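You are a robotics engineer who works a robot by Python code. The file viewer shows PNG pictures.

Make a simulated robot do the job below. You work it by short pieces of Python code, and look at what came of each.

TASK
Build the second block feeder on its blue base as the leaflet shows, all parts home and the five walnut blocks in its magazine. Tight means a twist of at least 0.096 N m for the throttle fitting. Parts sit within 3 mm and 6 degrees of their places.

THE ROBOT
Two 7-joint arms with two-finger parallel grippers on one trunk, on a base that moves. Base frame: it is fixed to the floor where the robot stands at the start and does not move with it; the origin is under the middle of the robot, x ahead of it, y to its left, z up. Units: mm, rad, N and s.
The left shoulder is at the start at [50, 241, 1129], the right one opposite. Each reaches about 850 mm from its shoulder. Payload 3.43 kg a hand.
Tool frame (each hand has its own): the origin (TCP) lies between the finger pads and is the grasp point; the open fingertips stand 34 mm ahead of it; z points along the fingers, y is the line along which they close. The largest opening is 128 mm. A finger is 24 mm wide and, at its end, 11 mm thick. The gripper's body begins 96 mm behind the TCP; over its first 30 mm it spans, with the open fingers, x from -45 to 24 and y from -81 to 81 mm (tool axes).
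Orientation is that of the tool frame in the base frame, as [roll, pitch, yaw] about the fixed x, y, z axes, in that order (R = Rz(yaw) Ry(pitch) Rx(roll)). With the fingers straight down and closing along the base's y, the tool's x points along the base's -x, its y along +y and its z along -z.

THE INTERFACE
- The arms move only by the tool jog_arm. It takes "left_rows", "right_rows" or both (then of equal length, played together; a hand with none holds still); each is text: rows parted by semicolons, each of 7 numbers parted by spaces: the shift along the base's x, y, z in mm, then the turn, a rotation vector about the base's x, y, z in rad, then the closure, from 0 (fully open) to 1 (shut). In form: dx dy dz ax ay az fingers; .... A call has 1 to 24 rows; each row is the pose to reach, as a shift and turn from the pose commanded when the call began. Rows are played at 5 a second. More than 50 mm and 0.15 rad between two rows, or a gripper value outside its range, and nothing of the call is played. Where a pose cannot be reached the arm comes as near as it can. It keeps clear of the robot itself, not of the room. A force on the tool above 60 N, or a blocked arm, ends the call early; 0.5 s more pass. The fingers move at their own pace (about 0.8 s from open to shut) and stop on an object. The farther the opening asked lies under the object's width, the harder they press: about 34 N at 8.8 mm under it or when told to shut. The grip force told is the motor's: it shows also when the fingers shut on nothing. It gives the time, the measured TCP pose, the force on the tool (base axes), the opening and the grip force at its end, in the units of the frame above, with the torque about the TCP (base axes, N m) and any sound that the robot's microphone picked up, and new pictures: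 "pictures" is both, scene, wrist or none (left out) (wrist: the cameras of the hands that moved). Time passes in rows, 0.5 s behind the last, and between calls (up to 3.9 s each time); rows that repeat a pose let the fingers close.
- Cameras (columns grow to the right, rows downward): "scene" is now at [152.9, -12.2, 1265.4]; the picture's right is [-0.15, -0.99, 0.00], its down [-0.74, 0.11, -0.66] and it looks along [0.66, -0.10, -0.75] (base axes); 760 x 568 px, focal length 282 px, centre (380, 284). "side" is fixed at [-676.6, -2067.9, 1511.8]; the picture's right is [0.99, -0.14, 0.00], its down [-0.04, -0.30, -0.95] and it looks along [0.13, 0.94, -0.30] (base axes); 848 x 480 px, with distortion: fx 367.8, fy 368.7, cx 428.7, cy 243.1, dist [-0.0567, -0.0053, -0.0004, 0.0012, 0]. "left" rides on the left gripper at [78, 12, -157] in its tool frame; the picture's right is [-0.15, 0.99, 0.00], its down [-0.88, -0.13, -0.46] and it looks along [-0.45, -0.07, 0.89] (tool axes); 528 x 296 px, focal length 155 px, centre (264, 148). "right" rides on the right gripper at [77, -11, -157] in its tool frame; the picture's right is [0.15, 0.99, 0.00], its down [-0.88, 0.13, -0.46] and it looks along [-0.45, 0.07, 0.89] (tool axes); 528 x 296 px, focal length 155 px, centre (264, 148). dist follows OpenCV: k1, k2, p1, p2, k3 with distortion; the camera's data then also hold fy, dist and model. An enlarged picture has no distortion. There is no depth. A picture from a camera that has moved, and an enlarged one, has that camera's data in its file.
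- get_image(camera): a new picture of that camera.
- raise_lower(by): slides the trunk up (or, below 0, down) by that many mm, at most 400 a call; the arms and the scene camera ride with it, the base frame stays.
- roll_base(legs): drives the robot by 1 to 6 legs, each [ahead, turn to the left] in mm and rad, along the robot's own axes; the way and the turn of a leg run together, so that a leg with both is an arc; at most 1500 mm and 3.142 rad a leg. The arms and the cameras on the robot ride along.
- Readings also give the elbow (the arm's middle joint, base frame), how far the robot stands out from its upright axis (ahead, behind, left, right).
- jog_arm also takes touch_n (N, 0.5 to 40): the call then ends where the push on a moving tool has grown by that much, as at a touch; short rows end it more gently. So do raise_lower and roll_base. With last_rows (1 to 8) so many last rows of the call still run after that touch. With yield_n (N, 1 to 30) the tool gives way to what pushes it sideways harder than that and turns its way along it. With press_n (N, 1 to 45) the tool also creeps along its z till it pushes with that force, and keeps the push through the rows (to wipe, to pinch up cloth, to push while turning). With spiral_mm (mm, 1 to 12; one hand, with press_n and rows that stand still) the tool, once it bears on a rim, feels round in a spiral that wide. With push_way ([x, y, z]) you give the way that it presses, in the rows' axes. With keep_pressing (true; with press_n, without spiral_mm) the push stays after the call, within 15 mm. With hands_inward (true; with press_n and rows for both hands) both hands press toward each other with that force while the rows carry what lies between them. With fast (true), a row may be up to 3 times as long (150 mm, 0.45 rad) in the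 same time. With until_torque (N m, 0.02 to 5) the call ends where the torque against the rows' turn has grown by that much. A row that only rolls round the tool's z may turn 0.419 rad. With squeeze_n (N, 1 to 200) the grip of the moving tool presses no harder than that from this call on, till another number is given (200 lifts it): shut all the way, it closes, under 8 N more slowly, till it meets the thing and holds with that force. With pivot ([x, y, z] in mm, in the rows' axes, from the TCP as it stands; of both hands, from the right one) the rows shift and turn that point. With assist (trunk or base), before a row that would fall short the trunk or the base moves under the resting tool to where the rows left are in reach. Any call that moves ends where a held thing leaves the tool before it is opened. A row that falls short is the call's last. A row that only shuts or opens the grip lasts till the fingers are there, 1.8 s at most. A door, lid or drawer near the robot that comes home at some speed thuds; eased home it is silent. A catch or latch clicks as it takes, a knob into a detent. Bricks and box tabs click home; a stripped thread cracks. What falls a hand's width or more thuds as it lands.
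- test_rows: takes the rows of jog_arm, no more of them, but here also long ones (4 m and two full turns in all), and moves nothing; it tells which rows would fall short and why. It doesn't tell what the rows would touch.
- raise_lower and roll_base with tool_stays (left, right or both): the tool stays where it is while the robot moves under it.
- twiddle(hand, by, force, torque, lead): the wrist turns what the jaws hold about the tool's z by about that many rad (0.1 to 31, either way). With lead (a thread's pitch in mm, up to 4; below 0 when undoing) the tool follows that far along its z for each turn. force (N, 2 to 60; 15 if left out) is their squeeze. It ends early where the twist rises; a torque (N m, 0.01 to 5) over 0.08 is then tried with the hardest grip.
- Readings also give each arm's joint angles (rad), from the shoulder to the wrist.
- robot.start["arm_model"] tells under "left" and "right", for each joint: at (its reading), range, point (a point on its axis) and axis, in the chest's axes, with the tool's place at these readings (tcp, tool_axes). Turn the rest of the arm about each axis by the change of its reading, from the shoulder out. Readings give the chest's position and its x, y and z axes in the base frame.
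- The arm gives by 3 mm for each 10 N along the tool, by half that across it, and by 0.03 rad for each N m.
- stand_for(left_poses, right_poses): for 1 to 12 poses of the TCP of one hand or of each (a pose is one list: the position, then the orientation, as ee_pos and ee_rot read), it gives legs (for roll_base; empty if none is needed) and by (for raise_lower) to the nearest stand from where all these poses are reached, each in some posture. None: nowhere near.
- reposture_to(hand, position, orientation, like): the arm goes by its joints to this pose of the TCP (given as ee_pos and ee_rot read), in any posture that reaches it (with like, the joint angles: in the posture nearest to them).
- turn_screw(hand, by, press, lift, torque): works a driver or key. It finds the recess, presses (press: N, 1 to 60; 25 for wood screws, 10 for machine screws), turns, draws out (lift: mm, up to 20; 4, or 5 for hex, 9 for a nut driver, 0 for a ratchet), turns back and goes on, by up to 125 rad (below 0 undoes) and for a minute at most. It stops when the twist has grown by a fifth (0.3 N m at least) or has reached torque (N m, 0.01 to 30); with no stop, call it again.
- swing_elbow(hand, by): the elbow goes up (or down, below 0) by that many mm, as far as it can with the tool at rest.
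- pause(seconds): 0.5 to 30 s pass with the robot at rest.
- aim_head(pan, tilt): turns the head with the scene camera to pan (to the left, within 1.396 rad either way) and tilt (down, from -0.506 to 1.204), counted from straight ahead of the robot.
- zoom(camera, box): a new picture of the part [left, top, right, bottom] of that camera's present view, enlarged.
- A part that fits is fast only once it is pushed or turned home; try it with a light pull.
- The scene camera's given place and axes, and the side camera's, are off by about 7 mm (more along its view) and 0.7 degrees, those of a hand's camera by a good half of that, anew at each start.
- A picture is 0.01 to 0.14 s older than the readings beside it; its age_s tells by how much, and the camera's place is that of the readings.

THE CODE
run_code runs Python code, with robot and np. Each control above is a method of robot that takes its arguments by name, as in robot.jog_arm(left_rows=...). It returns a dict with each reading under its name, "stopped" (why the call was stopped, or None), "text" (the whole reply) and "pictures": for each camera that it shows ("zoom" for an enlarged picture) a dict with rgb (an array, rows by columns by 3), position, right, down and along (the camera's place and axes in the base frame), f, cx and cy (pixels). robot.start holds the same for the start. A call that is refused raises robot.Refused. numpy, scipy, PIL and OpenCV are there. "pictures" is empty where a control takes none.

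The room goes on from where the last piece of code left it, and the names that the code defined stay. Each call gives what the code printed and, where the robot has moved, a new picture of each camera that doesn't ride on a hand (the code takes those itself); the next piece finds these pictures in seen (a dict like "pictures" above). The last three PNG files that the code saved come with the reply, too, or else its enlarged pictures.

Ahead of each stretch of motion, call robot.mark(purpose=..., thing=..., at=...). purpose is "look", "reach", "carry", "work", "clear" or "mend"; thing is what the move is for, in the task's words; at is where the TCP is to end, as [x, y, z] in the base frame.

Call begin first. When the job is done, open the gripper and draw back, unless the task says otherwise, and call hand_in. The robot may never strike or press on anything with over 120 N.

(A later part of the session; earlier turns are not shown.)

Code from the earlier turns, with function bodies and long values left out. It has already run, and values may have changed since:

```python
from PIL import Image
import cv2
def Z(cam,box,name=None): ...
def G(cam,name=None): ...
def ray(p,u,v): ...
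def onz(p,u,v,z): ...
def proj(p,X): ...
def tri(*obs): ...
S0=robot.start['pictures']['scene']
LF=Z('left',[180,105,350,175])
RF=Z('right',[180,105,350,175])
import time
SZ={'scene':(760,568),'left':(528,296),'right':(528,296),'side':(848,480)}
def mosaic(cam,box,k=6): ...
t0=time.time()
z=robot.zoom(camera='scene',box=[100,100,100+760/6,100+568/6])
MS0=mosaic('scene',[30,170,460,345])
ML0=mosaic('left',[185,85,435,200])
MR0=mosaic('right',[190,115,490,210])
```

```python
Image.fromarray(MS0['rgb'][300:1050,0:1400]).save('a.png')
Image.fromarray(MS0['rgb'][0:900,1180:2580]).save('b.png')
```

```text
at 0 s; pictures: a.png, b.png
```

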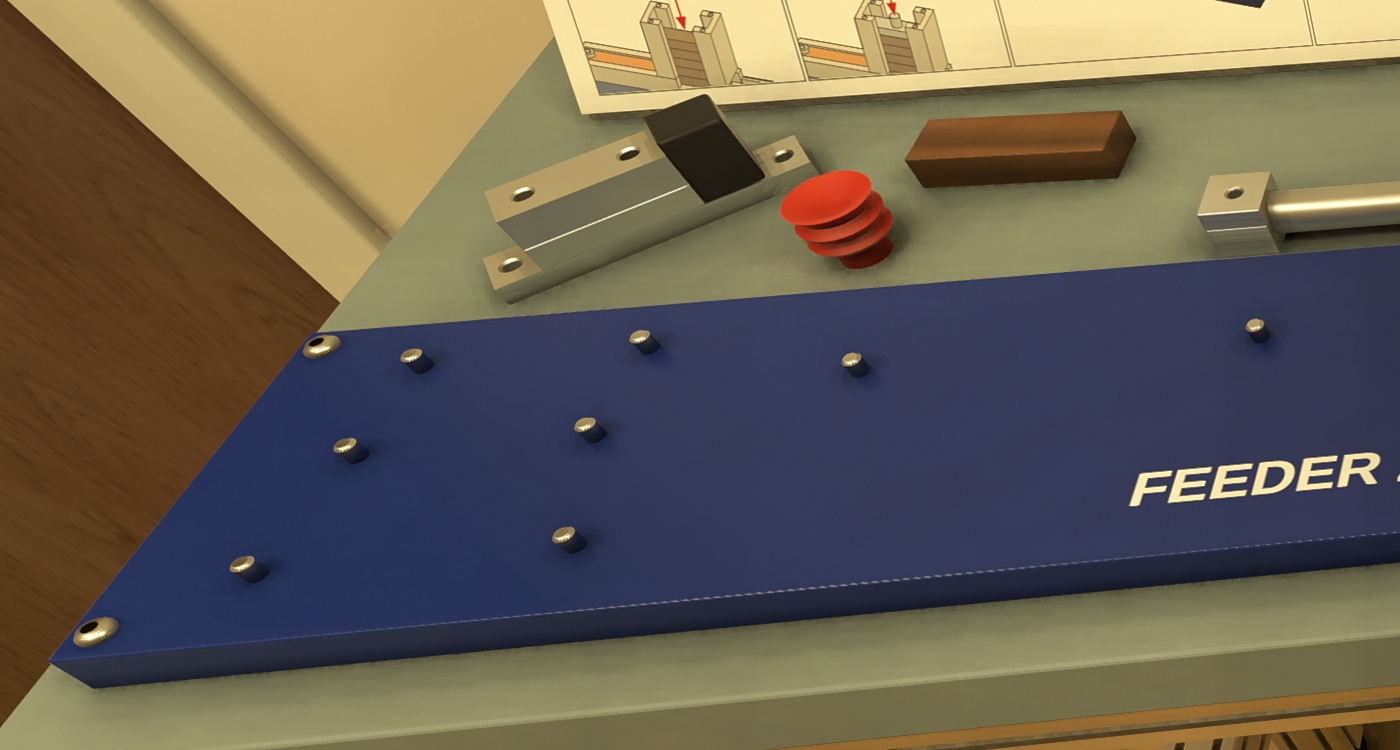

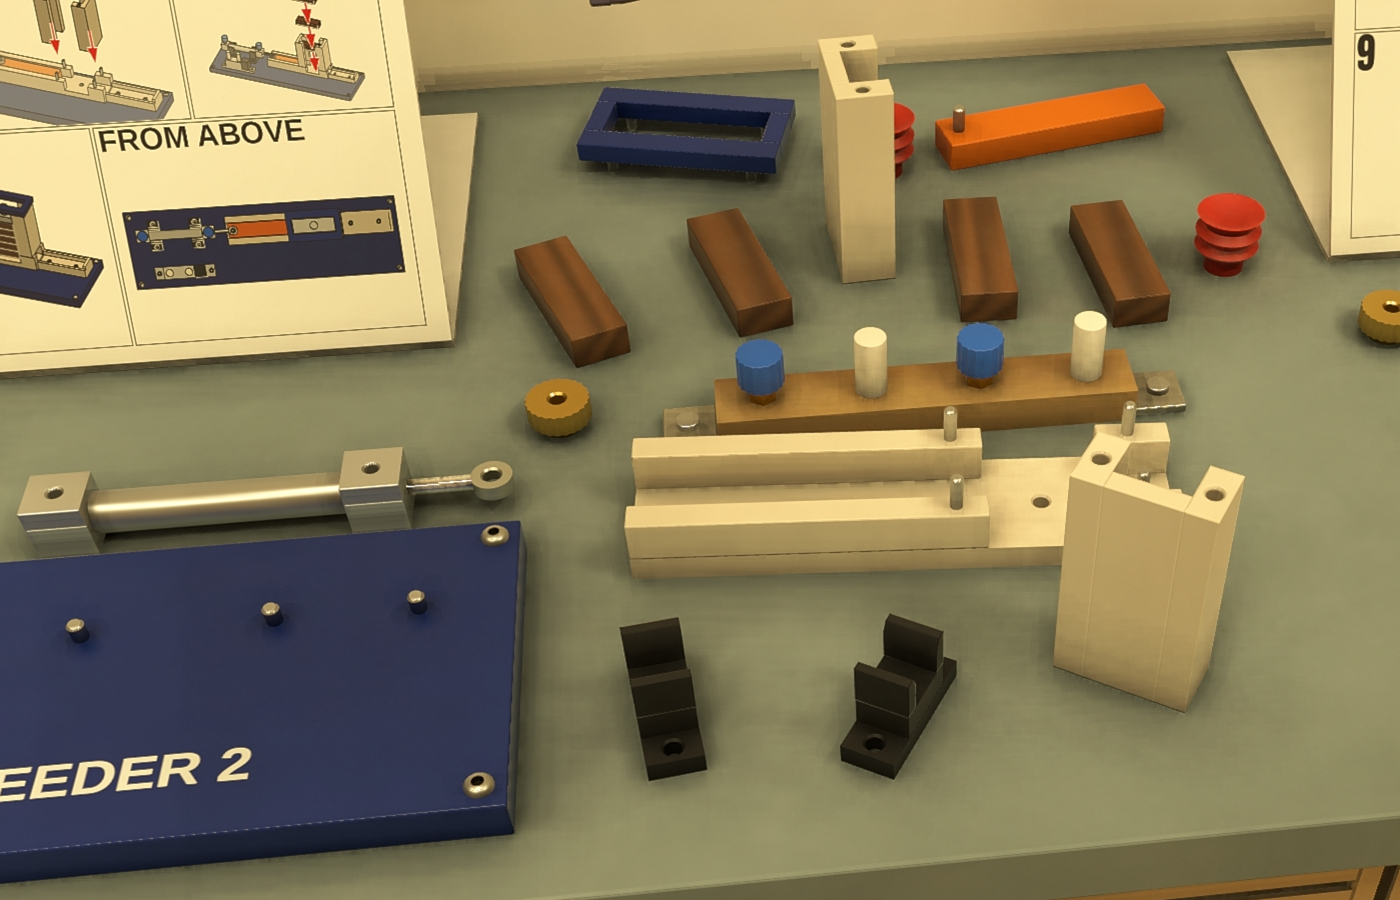

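```python
from scipy.spatial.transform import Rotation as Rot
from scipy.optimize import least_squares
from PIL import ImageDraw
CAL={c:np.zeros(6) for c in ('scene','left','right','side')}
def cor(p,cal=None):
    c=(cal or CAL)[p['cam']]
    R=np.array([p['right'],p['down'],p['along']],float).T
    U,_,Vt=np.linalg.svd(R);R=U@Vt
    R2=R@Rot.from_rotvec(c[3:]).as_matrix()
    q=dict(p);q['position']=np.array(p['position'])+R@c[:3];q['right'],q['down'],q['along']=R2.T
    return q
def PJ(p,X,cal=None):
    q=cor(p,cal);X=np.atleast_2d(np.array(X,float))-q['position'];w=X@q['along']
    o=np.stack([q['cx']-.5+q['f']*(X@q['right'])/w,q['cy']-.5+q['f']*(X@q['down'])/w],1)
    return o if len(o)>1 else o[0]
def ONZ(p,u,v,z): return onz(cor(p),u+.5,v+.5,z)
def TRI(*obs): return tri(*[(cor(p),u+.5,v+.5) for p,u,v in obs])
VIEWS={'S0':MS0,'L0':ML0,'R0':MR0}
OBS={}
a=lambda u,v:(u,v+300); b=lambda u,v:(u+1180,v)
OBS['S0']=dict(V1=a(242,563),V2=a(564,534),A1=a(345,445),A2=a(412,356),B1=a(585,425),B2=a(640,337),C1=a(852,359),C2=a(1255,325),T1=b(270,609),T2=b(416,596),
 SFL=a(89,627),SBL=a(317,342),SBR=b(495,531),SFR=b(479,780),col1a=b(1100,459),col1b=b(1214,495),ch2=b(1040,502),cy1=b(53,492),cy2=b(370,468),eye=b(491,474),nut=b(557,398),
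 k1=b(760,353),k2=b(981,336),w1=b(870,338),w2=b(1090,322),vp1=a(523,194),vp2=a(629,153),vh1=a(510,265),br1=b(673,748),br2=b(874,743))
OBS['L0']=dict(V1=(1352,125),V2=(1165,149),A1=(1317,214),A2=(1297,284),B1=(1176,232),B2=(1160,300),C1=(1025,285),C2=(782,315),T1=(664,330),T2=(575,341),
 SFL=(1430,80),SBL=(1359,296),SBR=(537,396),SFR=(514,202),col1b=(40,366),ch2=(201,432),ch1=(418,419),cy1=(818,421),cy2=(622,444),eye=(548,445),nut=(517,509),
 k1=(383,530),k2=(243,546),w1=(312,543),w2=(171,558),vp1=(1260,405),vp2=(1203,439),vh1=(1260,367),br1=(405,237),br2=(283,242))
OBS['R0']=dict(V1=(1631,346),V2=(1488,326),A1=(1567,408),A2=(1522,458),B1=(1458,393),B2=(1416,443),C1=(1322,403),C2=(1117,376),SFL=(1700,327),SBL=(1558,479),SFR=(946,217),
 col1a=(567,317),col1b=(511,272),ch2=(530,337),ch1=(739,378),nut=(787,479),k1=(676,476),k2=(534,459),w1=(606,473),w2=(462,456),br2=(705,189))
def sheet(p,pts,name,h=22,s=4,cols=8):
    T=[]
    for n,(u,v) in pts.items():
        M=np.array([[s,0,s*(h-u)],[0,s,s*(h-v)]],float)
        t=cv2.warpAffine(p['rgb'],M,(2*h*s,2*h*s),flags=cv2.INTER_CUBIC)
        t=(255*(t/255.)**.75).astype(np.uint8)
        c=h*s
        for d in ((1,0),(-1,0),(0,1),(0,-1)): cv2.line(t,(c+d[0]*3,c+d[1]*3),(c+d[0]*10,c+d[1]*10),(255,0,255),1)
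        cv2.putText(t,n,(2,14),0,.5,(0,255,0),1);T.append(t)
    while len(T)%cols:T.append(T[0]*0)
    im=np.vstack([np.hstack(T[i:i+cols]) for i in range(0,len(T),cols)])
    if name: Image.fromarray(im).save(name)
    return im
for v,n in zip(VIEWS,'abc'): sheet(VIEWS[v],OBS[v],n+'.png')
PINS=['V1','V2','A1','A2','B1','B2','C1','C2','T1','T2']
PT={}
def BA(level=(PINS,['SFL','SBL','SBR','SFR'],['cy1','cy2'],['k1','k2'],['w1','w2'],['vp1','vp2'],['br1','br2'],['ch1','ch2'],['col1a','col1b']),sig=1.0,verbose=True):
    cams=['scene','left','right']
    names=sorted({n for v in OBS for n in OBS[v] if sum(n in OBS[w] for w in OBS)>1})
    X0=np.array([TRI(*[(VIEWS[v],*OBS[v][n]) for v in OBS if n in OBS[v]])[0] for n in names]);ix={n:i for i,n in enumerate(names)}
    pri={'scene':np.array([4,4,7,.008,.008,.008]),'left':np.array([2.3,2.3,4,.0045,.0045,.0045])};pri['right']=pri['left']
    vs=list(OBS)
    def res(x,rep=False):
        cal={c:x[6*i:6*i+6] for i,c in enumerate(cams)};dv=x[18:18+6*len(vs)].reshape(-1,6);X=x[18+6*len(vs):].reshape(-1,3);r=[]
        for j,v in enumerate(vs):
            ns=[n for n in OBS[v] if n in ix]
            if not ns: continue
            c=VIEWS[v]['cam']
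            e=np.atleast_2d(PJ(VIEWS[v],X[[ix[n] for n in ns]],{c:cal[c]+dv[j]}))-np.array([OBS[v][n] for n in ns])
            if rep: print(v,'rms',e.std().round(2),'dv',dv[j,:3],dv[j,3:]*1000,{n:k.round(1).tolist() for n,k in zip(ns,e) if np.abs(k).max()>2})
            r.append(e.ravel()/sig)
        r.append((dv/np.array([.2,.2,.2,.0007,.0007,.0007])).ravel())
        for c in cams:r.append(cal[c]/pri[c])
        for g in level:
            z=np.array([X[ix[n],2] for n in g if n in ix])
            if len(z)>1:r.append((z-z.mean())/.15)
        return np.concatenate(r)
    s=least_squares(res,np.concatenate([CAL[c] for c in cams]+[np.zeros(6*len(vs)),X0.ravel()]),x_scale='jac',loss='soft_l1',f_scale=2)
    for i,c in enumerate(cams):CAL[c]=s.x[6*i:6*i+6]
    PT.update(zip(names,s.x[18+6*len(vs):].reshape(-1,3)))
    sd=np.sqrt(np.diag(np.linalg.pinv(s.jac.T@s.jac)))
    res(s.x,True)
    for i,c in enumerate(cams):print(c,CAL[c][:3],CAL[c][3:]*1000,'sd',sd[6*i:6*i+3],sd[6*i+3:6*i+6]*1000)
    if verbose:
        for n in names:print(n,PT[n],sd[18+6*len(vs):].reshape(-1,3)[ix[n]])
BA()
```

```text
S0 rms 0.28 dv [ 0.  0. -0.] [ 0.04 -0.02 -0.06] {}
L0 rms 0.39 dv [-0.    0.01  0.  ] [-0.06  0.06  0.1 ] {}
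R0 rms 0.37 dv [ 0. -0. -0.] [0.05 0.05 0.01] {}
scene [ 1.32  1.46 -2.06] [ 5.55 -2.47 -8.81] sd [1.77 2.36 2.98] [3.34 3.12 2.69]
left [-0.07  0.91  1.67] [-2.65  2.52  4.58] sd [2.1  1.8  2.78] [3.46 3.07 3.19]
right [ 0.64 -0.23 -1.13] [2.14 2.2  0.27] sd [2.19 1.78 2.83] [3.01 2.58 3.01]
A1 [571.82 497.14 844.79] [4.1  6.85 5.18]
A2 [611.4  496.43 844.78] [4.45 6.87 5.18]
B1 [570.81 424.94 844.78] [3.97 6.01 5.17]
B2 [610.22 424.07 844.79] [4.32 6.02 5.18]
C1 [589.87 349.15 844.79] [4.02 5.18 5.17]
C2 [588.28 217.82 844.8 ] [3.85 3.83 5.17]
SBL [625.8  535.25 841.87] [4.69 7.38 5.21]
SBR [620.22  76.95 841.87] [4.09 2.71 5.21]
SFL [508.98 537.28 841.87] [3.71 7.34 5.21]
SFR [503.15  78.69 841.88] [3.07 2.59 5.2 ]
T1 [587.39 152.4  844.79] [3.8  3.24 5.17]
T2 [586.95 102.57 844.79] [3.76 2.84 5.17]
V1 [525.5  502.51 844.8 ] [3.74 6.9  5.17]
V2 [524.25 411.15 844.8 ] [3.57 5.83 5.17]
br1 [517.31  17.33 830.98] [3.23 2.25 5.32]
br2 [510.44 -49.5  830.97] [3.13 2.02 5.32]
ch1 [630.44   4.52 832.65] [4.16 2.38 5.4 ]
ch2 [ 619.29 -126.24  832.66] [4.05 2.21 5.4 ]
col1a [ 549.96 -128.    912.73] [3.38 2.03 4.6 ]
col1b [ 528.66 -159.67  912.76] [3.17 2.12 4.6 ]
cy1 [660.07 239.03 844.71] [4.67 4.17 5.35]
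cy2 [658.41 123.75 844.71] [4.54 3.12 5.35]
eye [656.77  80.03 838.02] [4.62 2.8  5.51]
k1 [687.59 -26.17 860.83] [4.67 2.3  5.18]
k2 [ 686.79 -113.22  860.82] [4.64 2.26 5.18]
nut [700.84  55.53 837.18] [4.86 2.71 5.42]
vh1 [670.45 500.98 830.94] [5.36 7.34 5.72]
vp1 [680.72 485.9  854.75] [5.31 7.05 5.39]
vp2 [699.68 458.07 854.75] [5.47 6.72 5.39]
w1 [688.45 -69.53 863.48] [4.68 2.23 5.18]
w2 [ 687.15 -156.96  863.49] [4.66 2.39 5.18]
at 0 s; pictures: a.png, b.png, c.png
```

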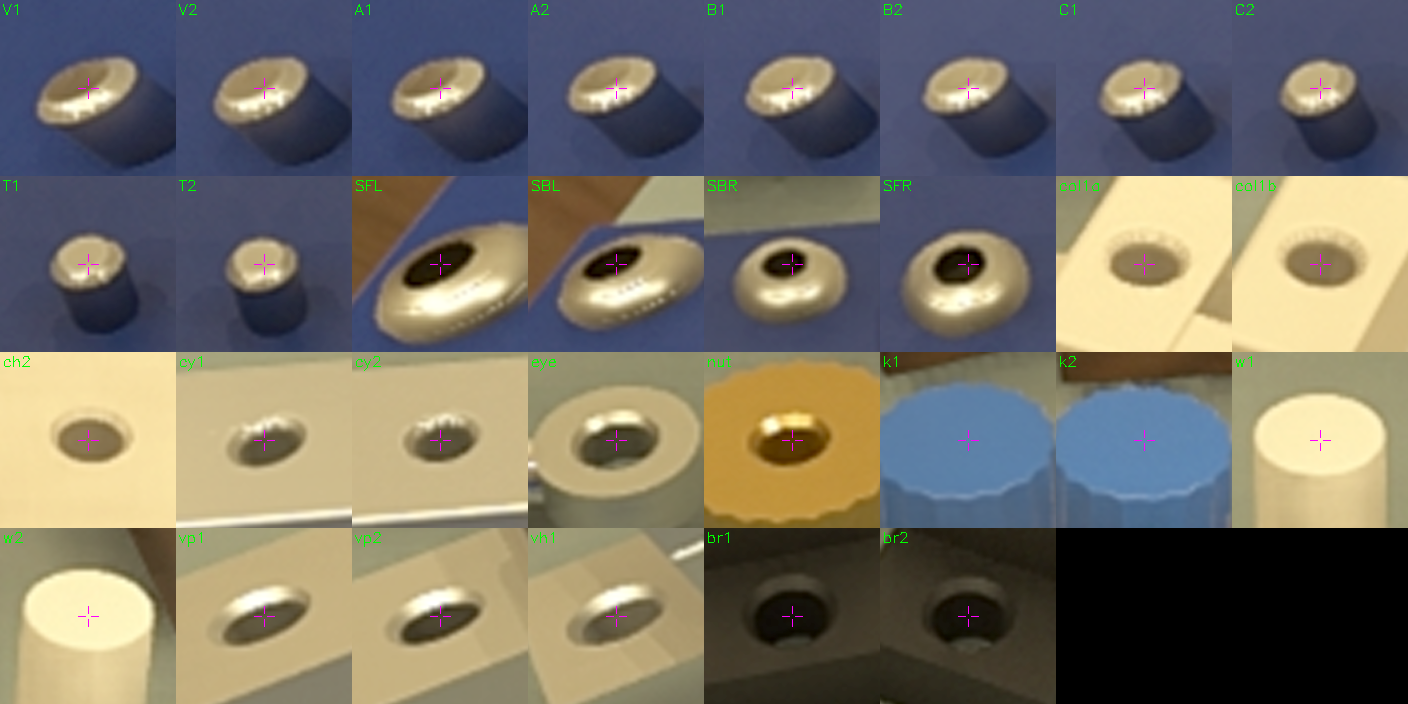

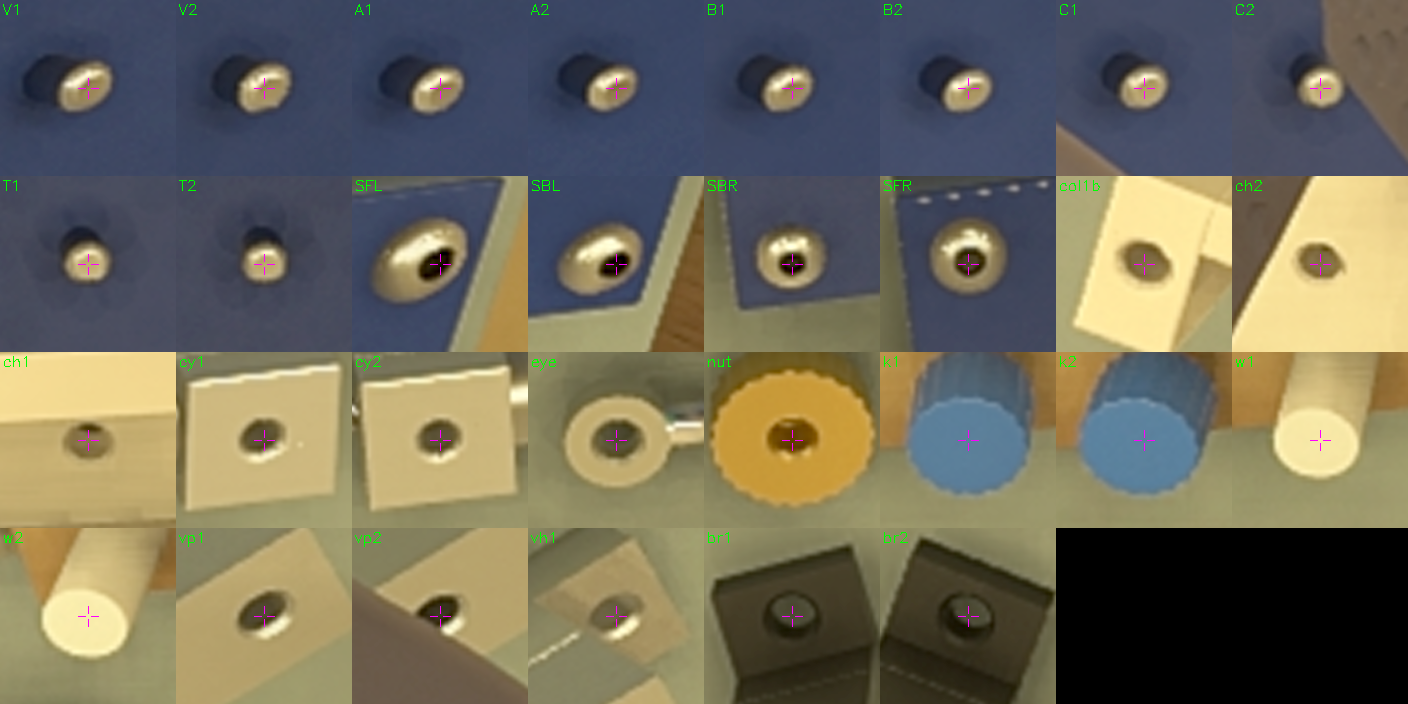

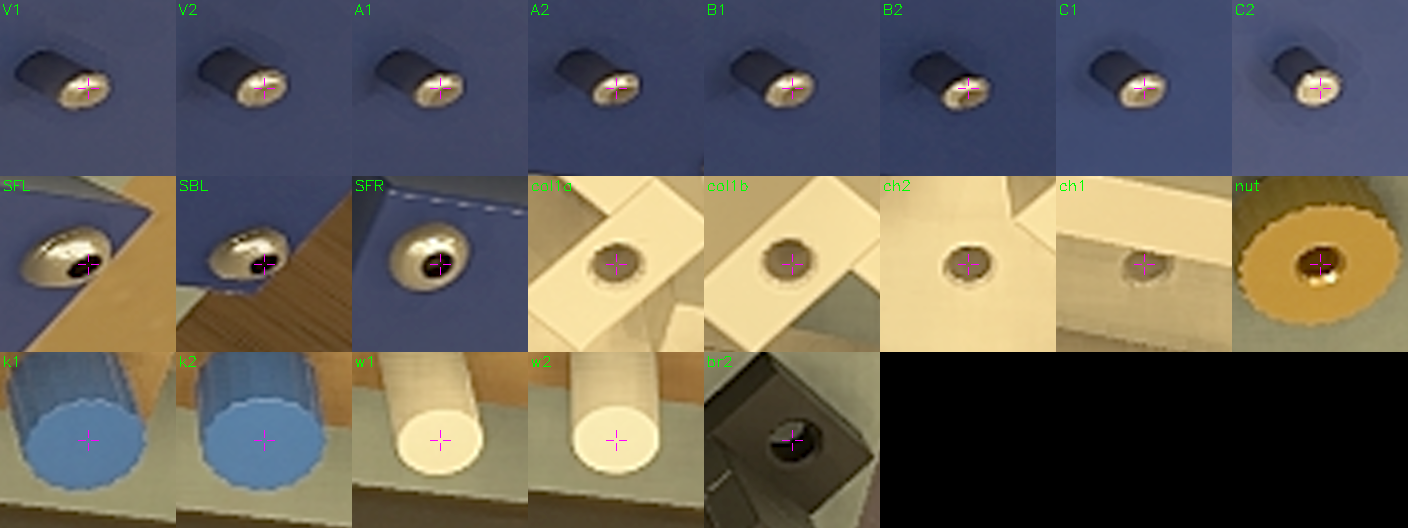

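```python
TZ=824
MR0b=mosaic('right',[40,165,150,220]); Image.fromarray(cv2.resize(MR0b['rgb'],None,fx=2,fy=2,interpolation=cv2.INTER_CUBIC)).save('a.png')
S0=dict(S0,cam='scene')
SD=Z('side',[700,265,780,320]);SD['cam']='side'
for u,v in [(412,282),(447,265),(228,215)]: print('tray',ONZ(SD,u,v,TZ))
for nm,(u,v) in dict(front_l=(28,347),front_m=(450,310),front_r=(750,275),wall=(380,182),foll=(603,207),leaf_bl=(128,240),leaf_br=(303,229),leaf2bl=(450,212),leaf2br=(585,206)).items():
    print(nm,ONZ(S0,u,v,TZ))
SD2=Z('side',[520,180,680,300]);SD2['cam']='side'
print(TRI((S0,283,91),(SD2,506,84)),TRI((S0,80,97),(SD2,369,44)),TRI((S0,450,82),(SD2,688,133)))
```

```text
tray [ 867.34 -882.69  824.  ]
tray [ 904.79 -868.06  824.  ]
tray [ 847.95 -798.25  824.  ]
front_l [475.98 558.19 824.  ]
front_m [ 454.45 -195.35  824.  ]
front_r [ 458.   -872.42  824.  ]
wall [ 959.49 -128.44  824.  ]
foll [ 741.77 -727.35  824.  ]
leaf_bl [763.   516.81 824.  ]
leaf_br [751.    98.14 824.  ]
leaf2bl [ 774.48 -295.35  824.  ]
leaf2br [ 753.   -680.31  824.  ]
(array([ 926.71,  100.38, 1070.88]), [8.0, 8.0]) (array([ 938.21,  531.32, 1069.4 ]), [8.5, 8.5]) (array([ 929.12, -293.22, 1075.79]), [9.1, 9.1])
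at 0 s; pictures: a.png
```

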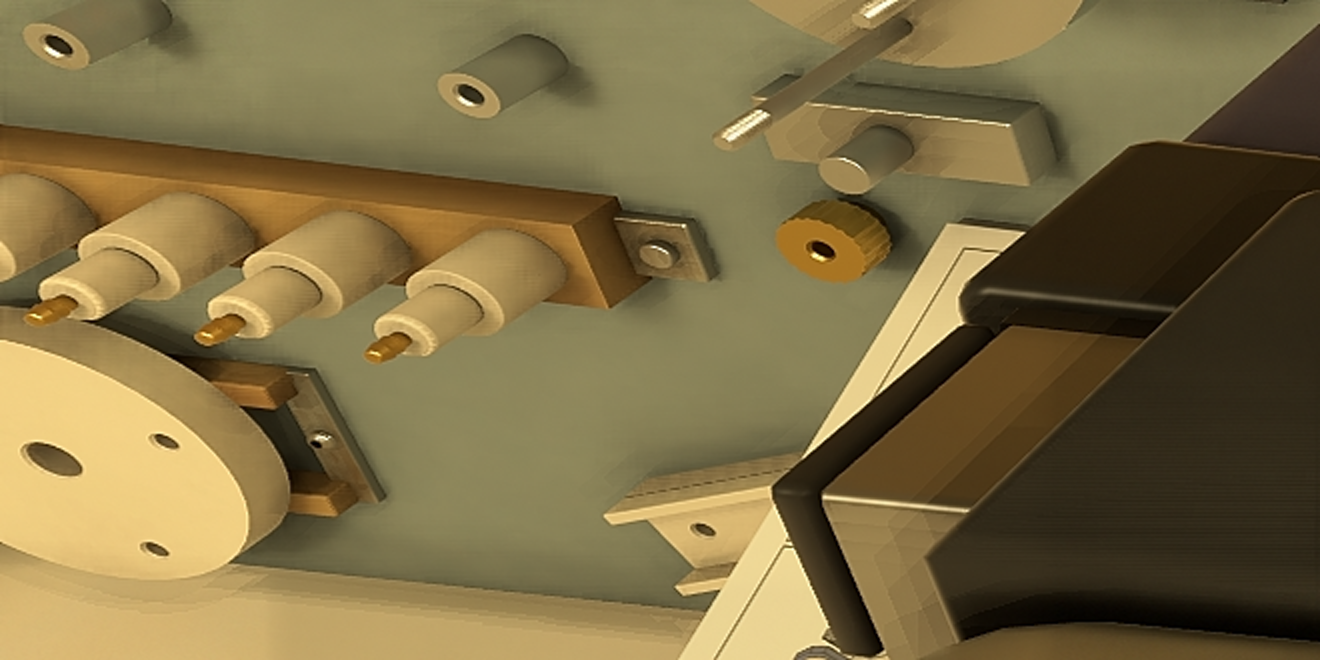

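```python
print('tray hole',ONZ(MR0b,351.5,264.5,TZ+6),'wall',ONZ(MR0b,150,286,TZ),ONZ(MR0b,340,302,TZ),'knob',ONZ(MR0b,422,87,TZ+24))
print('tray corners',ONZ(MR0b,303,259,TZ+14),ONZ(MR0b,338,293,TZ+14),ONZ(MR0b,395,238,TZ+14))
print('wall',ONZ(MS0,1180+600,80,TZ),ONZ(MS0,1180+1200,52,TZ))
for n,(u,v,h) in dict(cap=(688,122,15),pusher=(1050,113,12),col2=(855,67,88),b1=(570,288,12),b2=(738,256,12),b3=(980,245,12),b4=(1118,250,12),cup=(1230,210,30)).items(): print(n,ONZ(MS0,u+1180,v,TZ+h))
print('b5',ONZ(MS0,1015,435,TZ+12),'cup',ONZ(MS0,825,497,TZ+30))
AM=robot.start['arm_model']
def FK(h,q):
    m=AM[h];R=np.eye(3);t=np.zeros(3);pts=[]
    for i in range(7):
        ax=np.array(m['axis'][i]);ax=ax/np.linalg.norm(ax);p=np.array(m['point'][i]);pts.append(R@p+t)
        Ri=Rot.from_rotvec(ax*(q[i]-m['at'][i])).as_matrix()
        t=t+R@(p-Ri@p);R=R@Ri
    return R@np.array(m['tcp'])+t,R@np.array(m['tool_axes']).T,np.array(pts)
def Rdown(yaw,lean=None):
    R=Rot.from_euler('xyz',[np.pi,0,np.pi+yaw]).as_matrix()
    return R if lean is None else Rot.from_rotvec(lean).as_matrix()@R
def IK(h,p,R,stand,q0=None,cz=1130):
    Rb=Rot.from_euler('z',stand[2]).as_matrix();pc=Rb.T@(np.array(p,float)-[stand[0],stand[1],cz]);Rc=Rb.T@R
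    rg=np.array(AM[h]['range']);q0=np.array(AM[h]['at'] if q0 is None else q0)
    def f(q):
        t,Rr,_=FK(h,q);return np.concatenate([t-pc,300*Rot.from_matrix(Rr@Rc.T).as_rotvec(),0.5*(q-q0)*[1,1,1,1,1,1,.1]])
    s=least_squares(f,np.clip(q0,rg[:,0]+.03,rg[:,1]-.03),bounds=(rg[:,0]+.02,rg[:,1]-.02))
    return s.x,np.linalg.norm(s.fun[:6])
for h in ('left','right'):
    for yaw in (-3,-1.57,0,1.57,3):
        print(h,yaw,*IK(h,[590,200 if h=='left' else -100,890],Rdown(yaw),(270,0,0)))
```

```text
tray hole [ 913.56 -819.78  830.  ] wall [ 964.36 -974.44  824.  ] [ 962.47 -848.24  824.  ] knob [ 728.84 -706.71  848.  ]
tray corners [ 902.03 -839.56  838.  ] [ 933.26 -827.55  838.  ] [ 872.72 -772.77  838.  ]
wall [975.47  36.84 824.  ] [ 963.75 -276.79  824.  ]
cap [901.88  -6.32 839.  ]
pusher [ 892.56 -181.98  836.  ]
col2 [808.14 -78.45 912.  ]
b1 [777.02  50.45 836.  ]
b2 [791.42 -22.84 836.  ]
b3 [ 785.79 -129.94  836.  ]
b4 [ 773.96 -189.95  836.  ]
cup [ 771.22 -237.61  854.  ]
b5 [716.38 335.25 836.  ] cup [665.54 378.55 854.  ]
left -3 [ 2.95 -0.38 -2.55  2.49 -2.84 -0.24 -2.61] 112.54482961622539
left -1.57 [ 2.39  0.52 -2.55  2.49 -1.59  0.8  -2.98] 51.61970464284268
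left 0 [ 1.66  0.99 -1.68  2.35 -1.56  1.51 -1.78] 0.0022638013156662867
left 1.57 [ 1.66  0.99 -1.68  2.35 -1.56  1.51 -0.21] 0.0022660838424763976
left 3 [ 1.66  0.98 -1.68  2.35 -1.56  1.51  1.22] 0.002266892003047985
right -3 [ 1.55  0.6  -1.57  2.23 -1.59  1.57  1.48] 0.0011783300578208145
right -1.57 [ 1.55  0.6  -1.57  2.23 -1.59  1.57  0.05] 0.0011708649082568853
right 0 [ 1.55  0.6  -1.57  2.23 -1.59  1.57 -1.52] 0.0011624608438482542
right 1.57 [ 1.67  0.56 -1.69  2.27 -1.57  1.48 -2.98] 17.072775588195523
right 3 [ 2.9  -0.38 -2.55  2.34 -2.84 -0.35 -2.6 ] 53.30845224319494
at 0 s; pictures: none, as the robot has not moved
```

```python
SW=Z('side',[440,290,640,400],'a.png');SW['cam']='side'
def T2(a,b,c=None):
    o=[(MS0,a[0]+1180,a[1])]+([(ML0,*b)] if b else [])+([(MR0,*c)] if c else [])
    return TRI(*o)
print('chan near wall, left end outer top',T2((625,519),(456,393),(799,370)))
print('near wall inner',T2((626,508),(457,409),(793,385)))
print('far wall inner',T2((633,448),(458,451),(774,418)))
print('far wall outer',T2((633,439),(458,467),(768,433)))
print('near wall right outer',T2((990,509),(224,407),(582,328)))
print('far wall right outer',T2((981,428),(238,479),(556,387)))
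print('pin near',T2((956,479),(241,426),(603,352)))
print('pin far',T2((950,410),(252,482),(583,405)))
print('pin far2',T2((1129,404),None,(468,384)))
print('far wall2 outer',T2((1166,423),None,(439,373)))
for n,(u,v) in dict(p1=(936,121),p2=(951,149),p3=(1164,112),p4=(1148,85)).items(): print('pusher',n,ONZ(MS0,u+1180,v,TZ+12))
print('pusher bottom',ONZ(MS0,1180+952,169,TZ),ONZ(MS0,1180+1163,131,TZ))
for n,(u,v) in dict(p1=(604,88),p2=(795,99),p3=(776,156),p4=(578,144)).items(): print('cap',n,ONZ(MS0,u+1180,v,TZ+16))
for n,(u,v) in dict(p1=(515,250),p2=(567,236),p3=(628,328),p4=(575,343)).items(): print('block',n,ONZ(MS0,u+1180,v,TZ+12))
print(ONZ(MS0,1180+579,366,TZ))
```

```text
chan near wall, left end outer top (array([608.56,  29.69, 849.76]), [2.3, 2.3, 1.1])
near wall inner (array([619.51,  29.42, 847.7 ]), [0.9, 1.2, 0.6])
far wall inner (array([644.92,  25.4 , 851.7 ]), [2.3, 1.6, 2.0])
far wall outer (array([656.43,  25.01, 849.5 ]), [0.2, 0.4, 0.3])
near wall right outer (array([ 596.08, -102.12,  851.54]), [0.9, 1.0, 0.5])
far wall right outer (array([ 644.5 , -107.22,  848.48]), [1.3, 1.4, 2.7])
pin near (array([602.9 , -90.72, 862.53]), [0.1, 0.2, 0.2])
pin far (array([640.23, -94.03, 863.51]), [0.1, 0.1, 0.1])
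pin far2 (array([ 635.29, -161.38,  863.05]), [0.2, 0.2])
far wall2 outer (array([ 639.56, -177.71,  849.48]), [0.6, 0.6])
pusher p1 [ 892.43 -125.64  836.  ]
pusher p2 [ 866.33 -129.07  836.  ]
pusher p3 [ 886.22 -237.53  836.  ]
pusher p4 [ 912.62 -235.63  836.  ]
pusher bottom [ 868.44 -130.09  824.  ] [ 889.11 -239.08  824.  ]
cap p1 [937.53  33.17 840.  ]
cap p2 [914.82 -59.16 840.  ]
cap p3 [864.3  -45.76 840.  ]
cap p4 [887.01  46.05 840.  ]
block p1 [808.94  74.5  836.  ]
block p2 [816.89  51.75 836.  ]
block p3 [745.11  26.36 836.  ]
block p4 [737.66  48.41 836.  ]
[737.86  48.5  824.  ]
at 0 s; pictures: a.png
```

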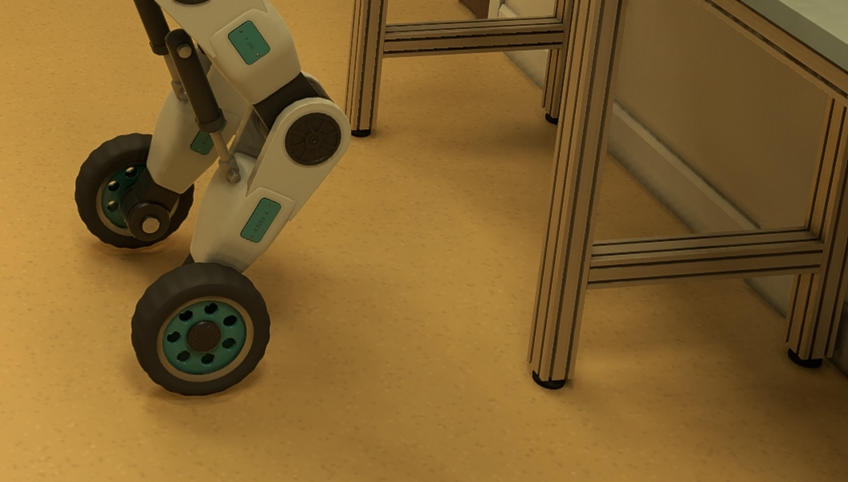

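```python
for n,(u,v) in dict(wn=(200,392),wf=(137,248),leg=(549,385),leg0=(360,133),legb=(805,362)).items(): print(n,ONZ(SW,u,v,0))
o,d=ray(SW,350,135); print('knee',o+d*((-200-o[1])/d[1]))
SA=Z('side',[430,110,650,400]);SA['cam']='side'
for n,(u,v,y) in dict(waist=(385,200,-110),chest=(393,135,-130),head=(413,68,-80),hip=(357,255,-150)).items():
    o,d=ray(SA,u,v); print(n,o+d*((y-o[1])/d[1]))
for n,(u,v) in dict(l1=(233,441),l2=(423,416),l3=(593,393)).items(): print(n,ONZ(S0,u,v,0))
```

```text
wn [ -39.11 -232.09    0.  ]
wf [-36.23 148.53   0.  ]
leg [ 488.92 -291.29    0.  ]
leg0 [506.72 474.67   0.  ]
legb [ 909.12 -296.77    0.  ]
knee [ 176.67 -200.    399.91]
waist [ 133.78 -110.    944.93]
chest [ 136.39 -130.   1181.91]
head [ 210.38  -80.   1402.1 ]
hip [  27.57 -150.    754.99]
l1 [508.99 525.55   0.  ]
l2 [ 497.84 -252.82    0.  ]
l3 [  489.29 -1032.4      0.  ]
at 0 s; pictures: 075_zoom.png
```

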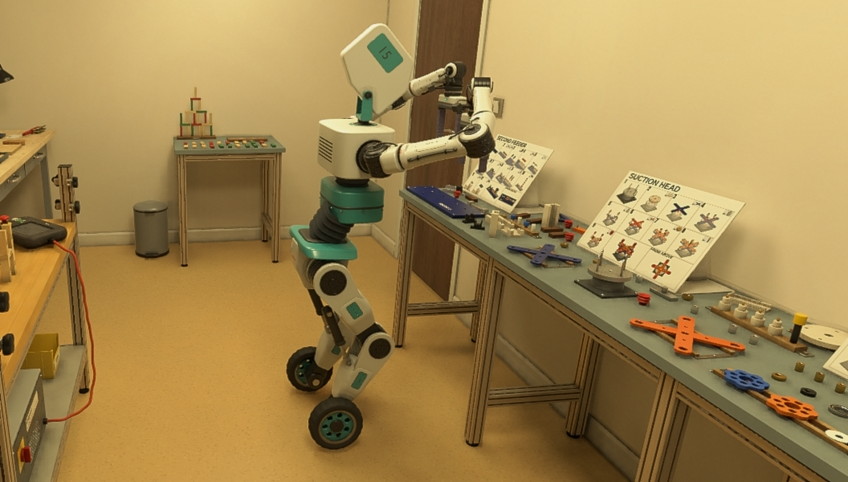

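```python
ST=dict(robot.start)
def upd(r,show=True):
    ST.update({k:v for k,v in r.items() if k!='pictures'})
    if show: print(r['text'])
    return r
robot.mark(purpose='reach',thing='tray (step 2)',at=[900,-795,862])
r=upd(robot.roll_base(legs=[[0,-1.2],[580,0]]),False)
r=upd(robot.aim_head(pan=0.8,tilt=0.75))
```

```text
clock: 7.7
left_ee_pos: [428.2, -913.4, 1163.4]
left_ee_rot: [3.141, 0.0, 1.946]
left_contact_force: [0.1, -0.1, 0.7]
left_torque: [0.01, 0.01, -0.02]
left_width: 128.3
left_grip_force: 0.1
left_joint angles: [2.077, 0.291, -1.408, 1.339, -1.138, 1.957, -1.965]
left_elbow: [611.9, -711.0, 1277.5]
right_ee_pos: [150.8, -969.5, 1125.8]
right_ee_rot: [3.14, 0.001, 1.943]
right_contact_force: [0.7, -0.2, 0.1]
right_torque: [0.0, 0.01, 0.0]
right_width: 128.1
right_grip_force: 0.2
right_joint angles: [1.986, 0.801, -1.323, 1.805, -1.124, 2.011, -1.997]
right_elbow: [-117.0, -938.2, 1225.3]
trunk travel left (down, up): [-300.0, 101.0]
robot x, y, heading: [209.5, -534.9, -1.199]
stands out: [481.0, 280.0, 377.0, 518.0]
chest position: [209.8, -531.7, 1128.9]
chest axes: [[0.3653, -0.9309, 0.0], [0.9309, 0.3653, 0.0], [0.0, 0.0, 1.0]]
head pan, tilt: [0.799, 0.75]
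at 8 s; pictures: scene, side
```

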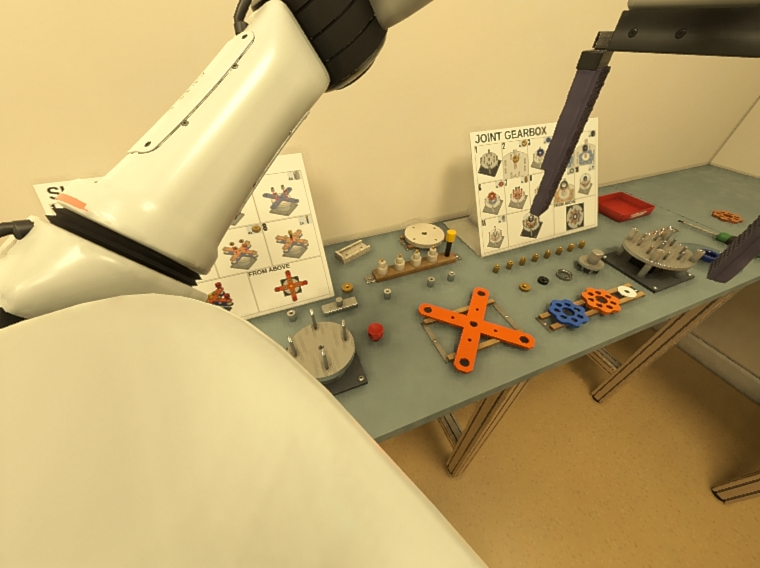

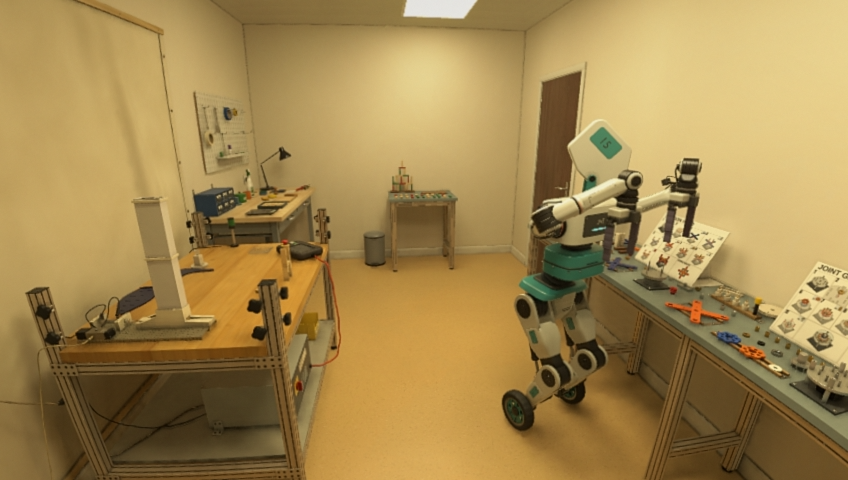

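```python
MS1=mosaic('scene',[280,210,470,380]);Image.fromarray(MS1['rgb']).save('a.png')
l=G('left');Image.fromarray(l['rgb']).resize((1056,592),Image.LANCZOS).save('b.png')
```

```text
at 8 s; pictures: a.png, b.png
```

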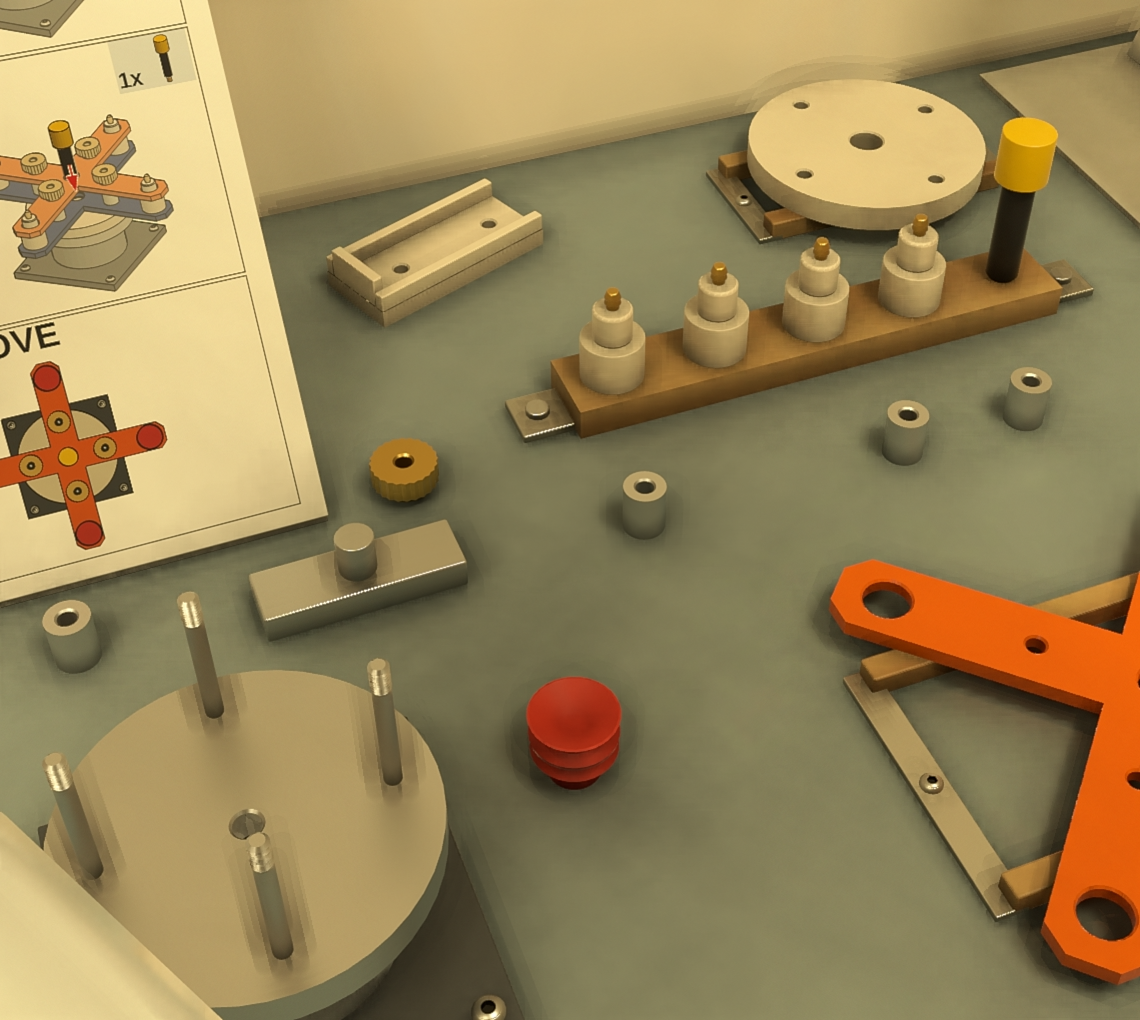

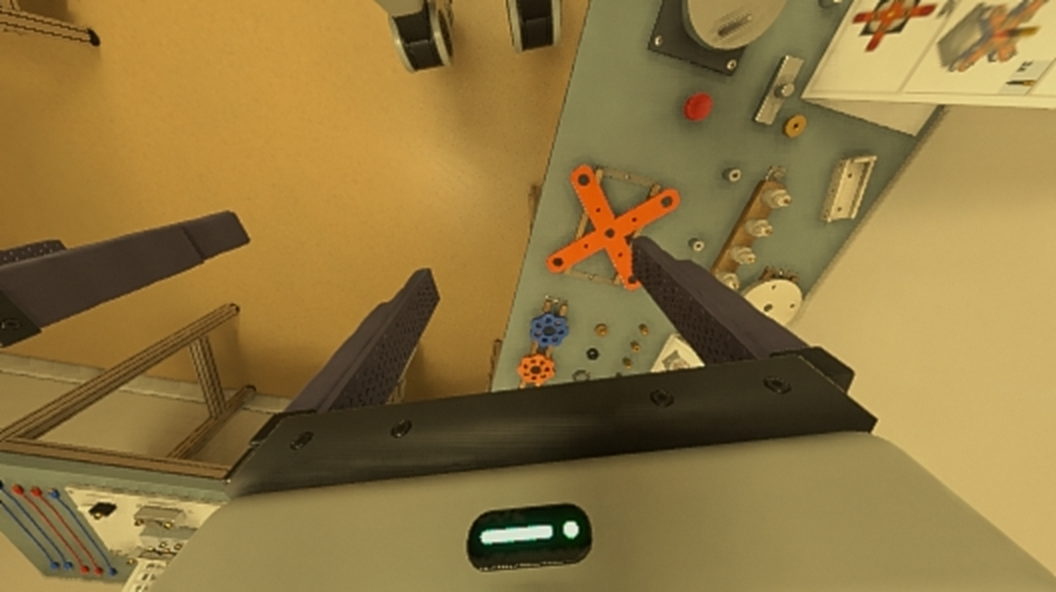

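```python
ML1=mosaic('left',[270,0,480,160]);Image.fromarray(ML1['rgb']).save('a.png')
MR0c=mosaic('right',[0,110,170,220]);Image.fromarray(MR0c['rgb']).save('b.png')
```

```text
at 8 s; pictures: a.png, b.png
```

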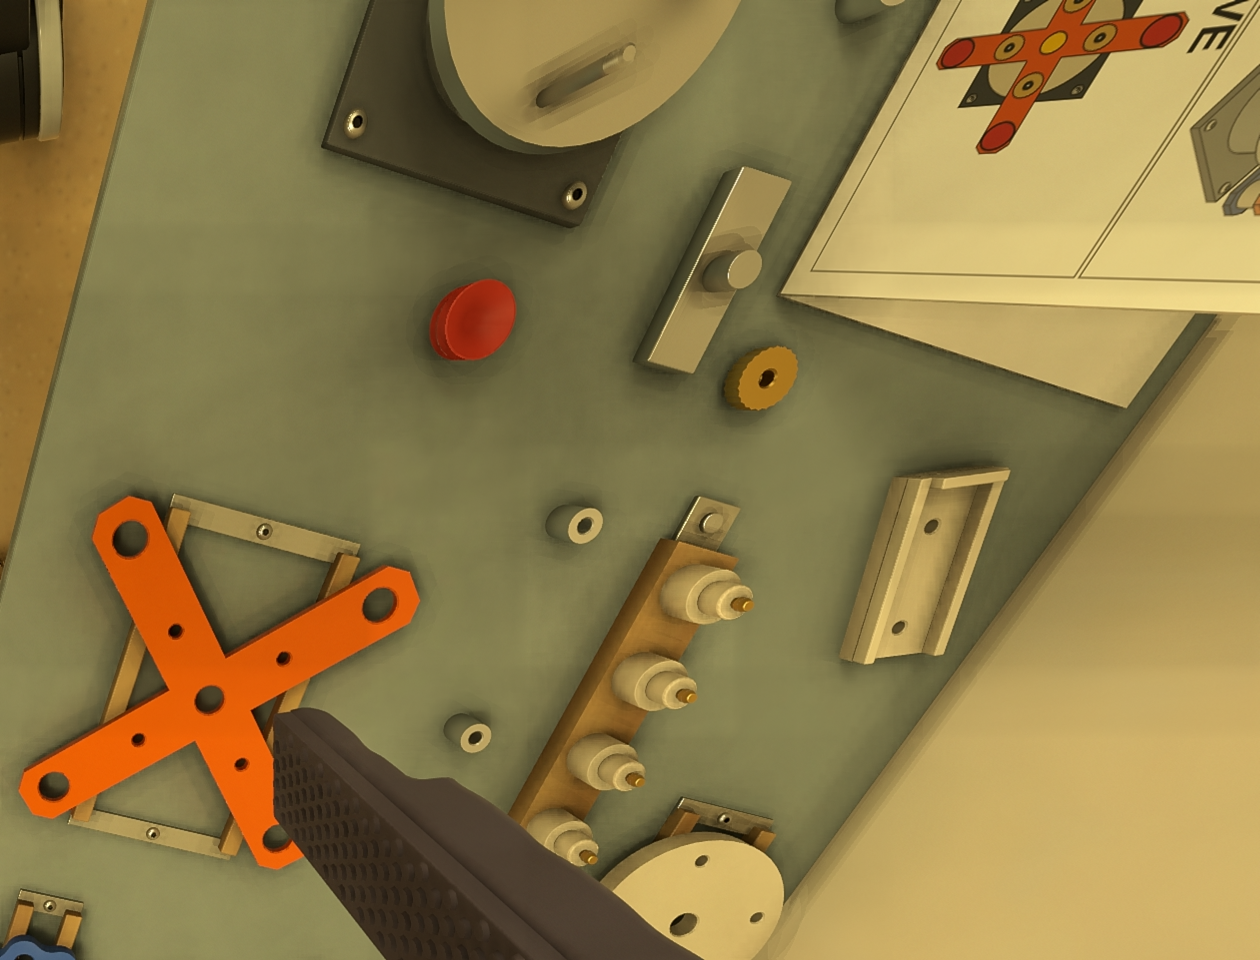

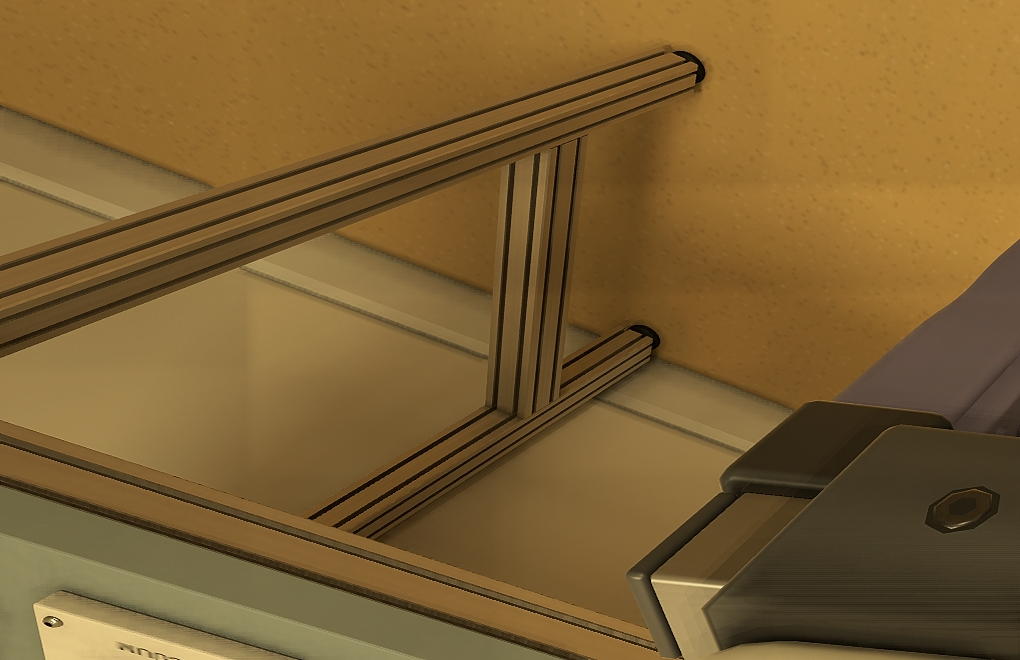

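```python
VIEWS.update(S1=MS1,L1=ML1,R0b=MR0b)
OBS['S1']=dict(th1=(401,269),th2=(488,224),nut2=(403,460),fk=(354,537),sp1=(645,486),sp2=(908,413),dc=(866,141),d1=(801,105),d3=(805,174),rs=(538,408),ds=(744,200),ox=(888,600),os=(932,780),fs=(488,1006))
OBS['L1']=dict(th1=(932,526),th2=(898,627),nut2=(768,378),fk=(744,269),sp1=(585,526),sp2=(475,738),dc=(684,923),d3=(702,860),d1=(756,917),rs=(713,523),ds=(725,819),ox=(379,604),os=(264,531),fs=(357,121))
OBS['R0b']={k:((u+.5)/2-.5,(v+.5)/2-.5) for k,(u,v) in dict(th2=(703,529),nut2=(821,250),fk=(845,174),sp1=(469,94),sp2=(58,45),dc=(52,458),d3=(164,441),d1=(154,549),rs=(655,255),ds=(319,440)).items()}
LEV=[PINS,['SFL','SBL','SBR','SFR'],['cy1','cy2'],['k1','k2'],['w1','w2'],['vp1','vp2'],['br1','br2'],['ch1','ch2'],['col1a','col1b'],['nut','nut2'],['th1','th2'],['sp1','sp2'],['dc','d1','d3']]
BA(LEV)
Image.fromarray(cv2.resize(MS1['rgb'][160:340,310:560],None,fx=4,fy=4,interpolation=cv2.INTER_CUBIC)).save('a.png')
Image.fromarray(cv2.resize(ML1['rgb'][450:680,820:1030],None,fx=4,fy=4,interpolation=cv2.INTER_CUBIC)).save('b.png')
```

```text
S0 rms 0.28 dv [ 0.01  0.03 -0.03] [-0.19 -0.02 -0.15] {}
L0 rms 0.39 dv [0.01 0.02 0.04] [-0.15 -0.07  0.28] {}
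R0 rms 0.4 dv [-0.    0.01  0.  ] [-0.12  0.15 -0.1 ] {}
S1 rms 0.35 dv [-0.   -0.03  0.03] [ 0.23 -0.    0.1 ] {}
L1 rms 0.31 dv [-0.01 -0.01 -0.03] [ 0.11  0.16 -0.15] {}
R0b rms 0.22 dv [-0.01 -0.02 -0.01] [ 0.22 -0.13  0.16] {}
scene [ 2.46  2.77 -2.15] [ 4.52 -2.8  -7.1 ] sd [1.14 1.83 2.  ] [2.36 2.13 1.54]
left [-0.74  0.89  2.27] [-1.82  3.56  6.18] sd [1.31 1.57 2.3 ] [2.25 1.97 1.84]
right [-1.19 -0.84 -1.92] [4.65 1.17 2.63] sd [1.39 1.44 2.45] [2.6  1.33 1.47]
A1 [574.12 500.58 840.82] [2.17 2.58 3.02]
A2 [614.   499.77 840.8 ] [2.3  2.64 3.02]
B1 [572.93 427.69 840.81] [2.1  2.32 3.02]
B2 [612.63 426.72 840.82] [2.23 2.38 3.02]
C1 [591.96 351.16 840.82] [2.11 2.12 3.02]
C2 [590.04 218.73 840.82] [2.02 1.8  3.02]
SBL [628.63 538.97 837.84] [2.41 2.86 3.02]
SBR [621.87  76.75 837.84] [2.12 1.68 3.02]
SFL [510.89 541.3  837.85] [2.03 2.69 3.02]
SFR [504.04  78.68 837.87] [1.7  1.49 3.02]
T1 [589.   152.79 840.81] [2.   1.69 3.02]
T2 [588.45 102.59 840.82] [1.98 1.63 3.02]
V1 [527.46 506.11 840.83] [2.03 2.53 3.02]
V2 [525.99 413.87 840.83] [1.95 2.21 3.02]
br1 [518.3   16.85 826.71] [1.74 1.49 3.02]
br2 [511.19 -50.42 826.7 ] [1.69 1.47 3.02]
ch1 [632.43   3.84 827.96] [2.02 1.71 3.06]
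ch2 [ 620.95 -127.94  827.96] [1.99 1.66 3.06]
col1a [ 551.1  -129.66  908.82] [1.74 1.53 2.85]
col1b [ 529.58 -161.54  908.85] [1.66 1.52 2.85]
cy1 [662.67 240.15 840.41] [2.44 2.03 3.21]
cy2 [660.7  123.91 840.4 ] [2.38 1.8  3.21]
d1 [ 930.67 -994.05  839.93] [3.33 2.21 3.29]
d3 [ 877.38 -968.06  839.94] [3.09 2.07 3.29]
dc [  890.89 -1007.42   839.95] [3.18 2.18 3.29]
ds [ 892.43 -946.01  822.07] [3.09 2.05 3.29]
eye [659.01  79.87 833.58] [2.55 1.76 3.38]
fk [ 727.37 -711.87  845.47] [2.09 1.48 2.9 ]
fs [ 549.84 -697.81  829.22] [1.71 1.21 3.09]
k1 [690.13 -27.21 856.22] [2.17 1.75 3.03]
k2 [ 689.12 -114.95  856.22] [2.17 1.75 3.03]
nut [703.96  55.24 832.07] [2.16 1.85 2.95]
nut2 [ 772.46 -743.09  832.05] [2.21 1.57 2.94]
os [ 572.72 -857.5   824.04] [1.93 1.4  3.21]
ox [ 638.55 -876.98  834.65] [2.19 1.53 3.23]
rs [ 789.73 -804.13  824.29] [2.44 1.63 3.05]
sp1 [ 719.68 -820.18  837.59] [2.32 1.53 3.06]
sp2 [ 718.07 -930.49  837.57] [2.43 1.69 3.07]
th1 [ 897.01 -780.89  825.36] [2.83 1.8  3.17]
th2 [ 914.14 -827.89  825.38] [2.87 1.87 3.16]
vh1 [673.59 504.41 826.74] [3.01 3.28 3.56]
vp1 [683.98 489.18 850.69] [2.81 2.99 3.32]
vp2 [703.   461.04 850.69] [2.87 2.89 3.32]
w1 [690.99 -70.94 858.79] [2.15 1.74 3.02]
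w2 [ 689.48 -159.07  858.8 ] [2.15 1.76 3.02]
at 8 s; pictures: a.png, b.png
```

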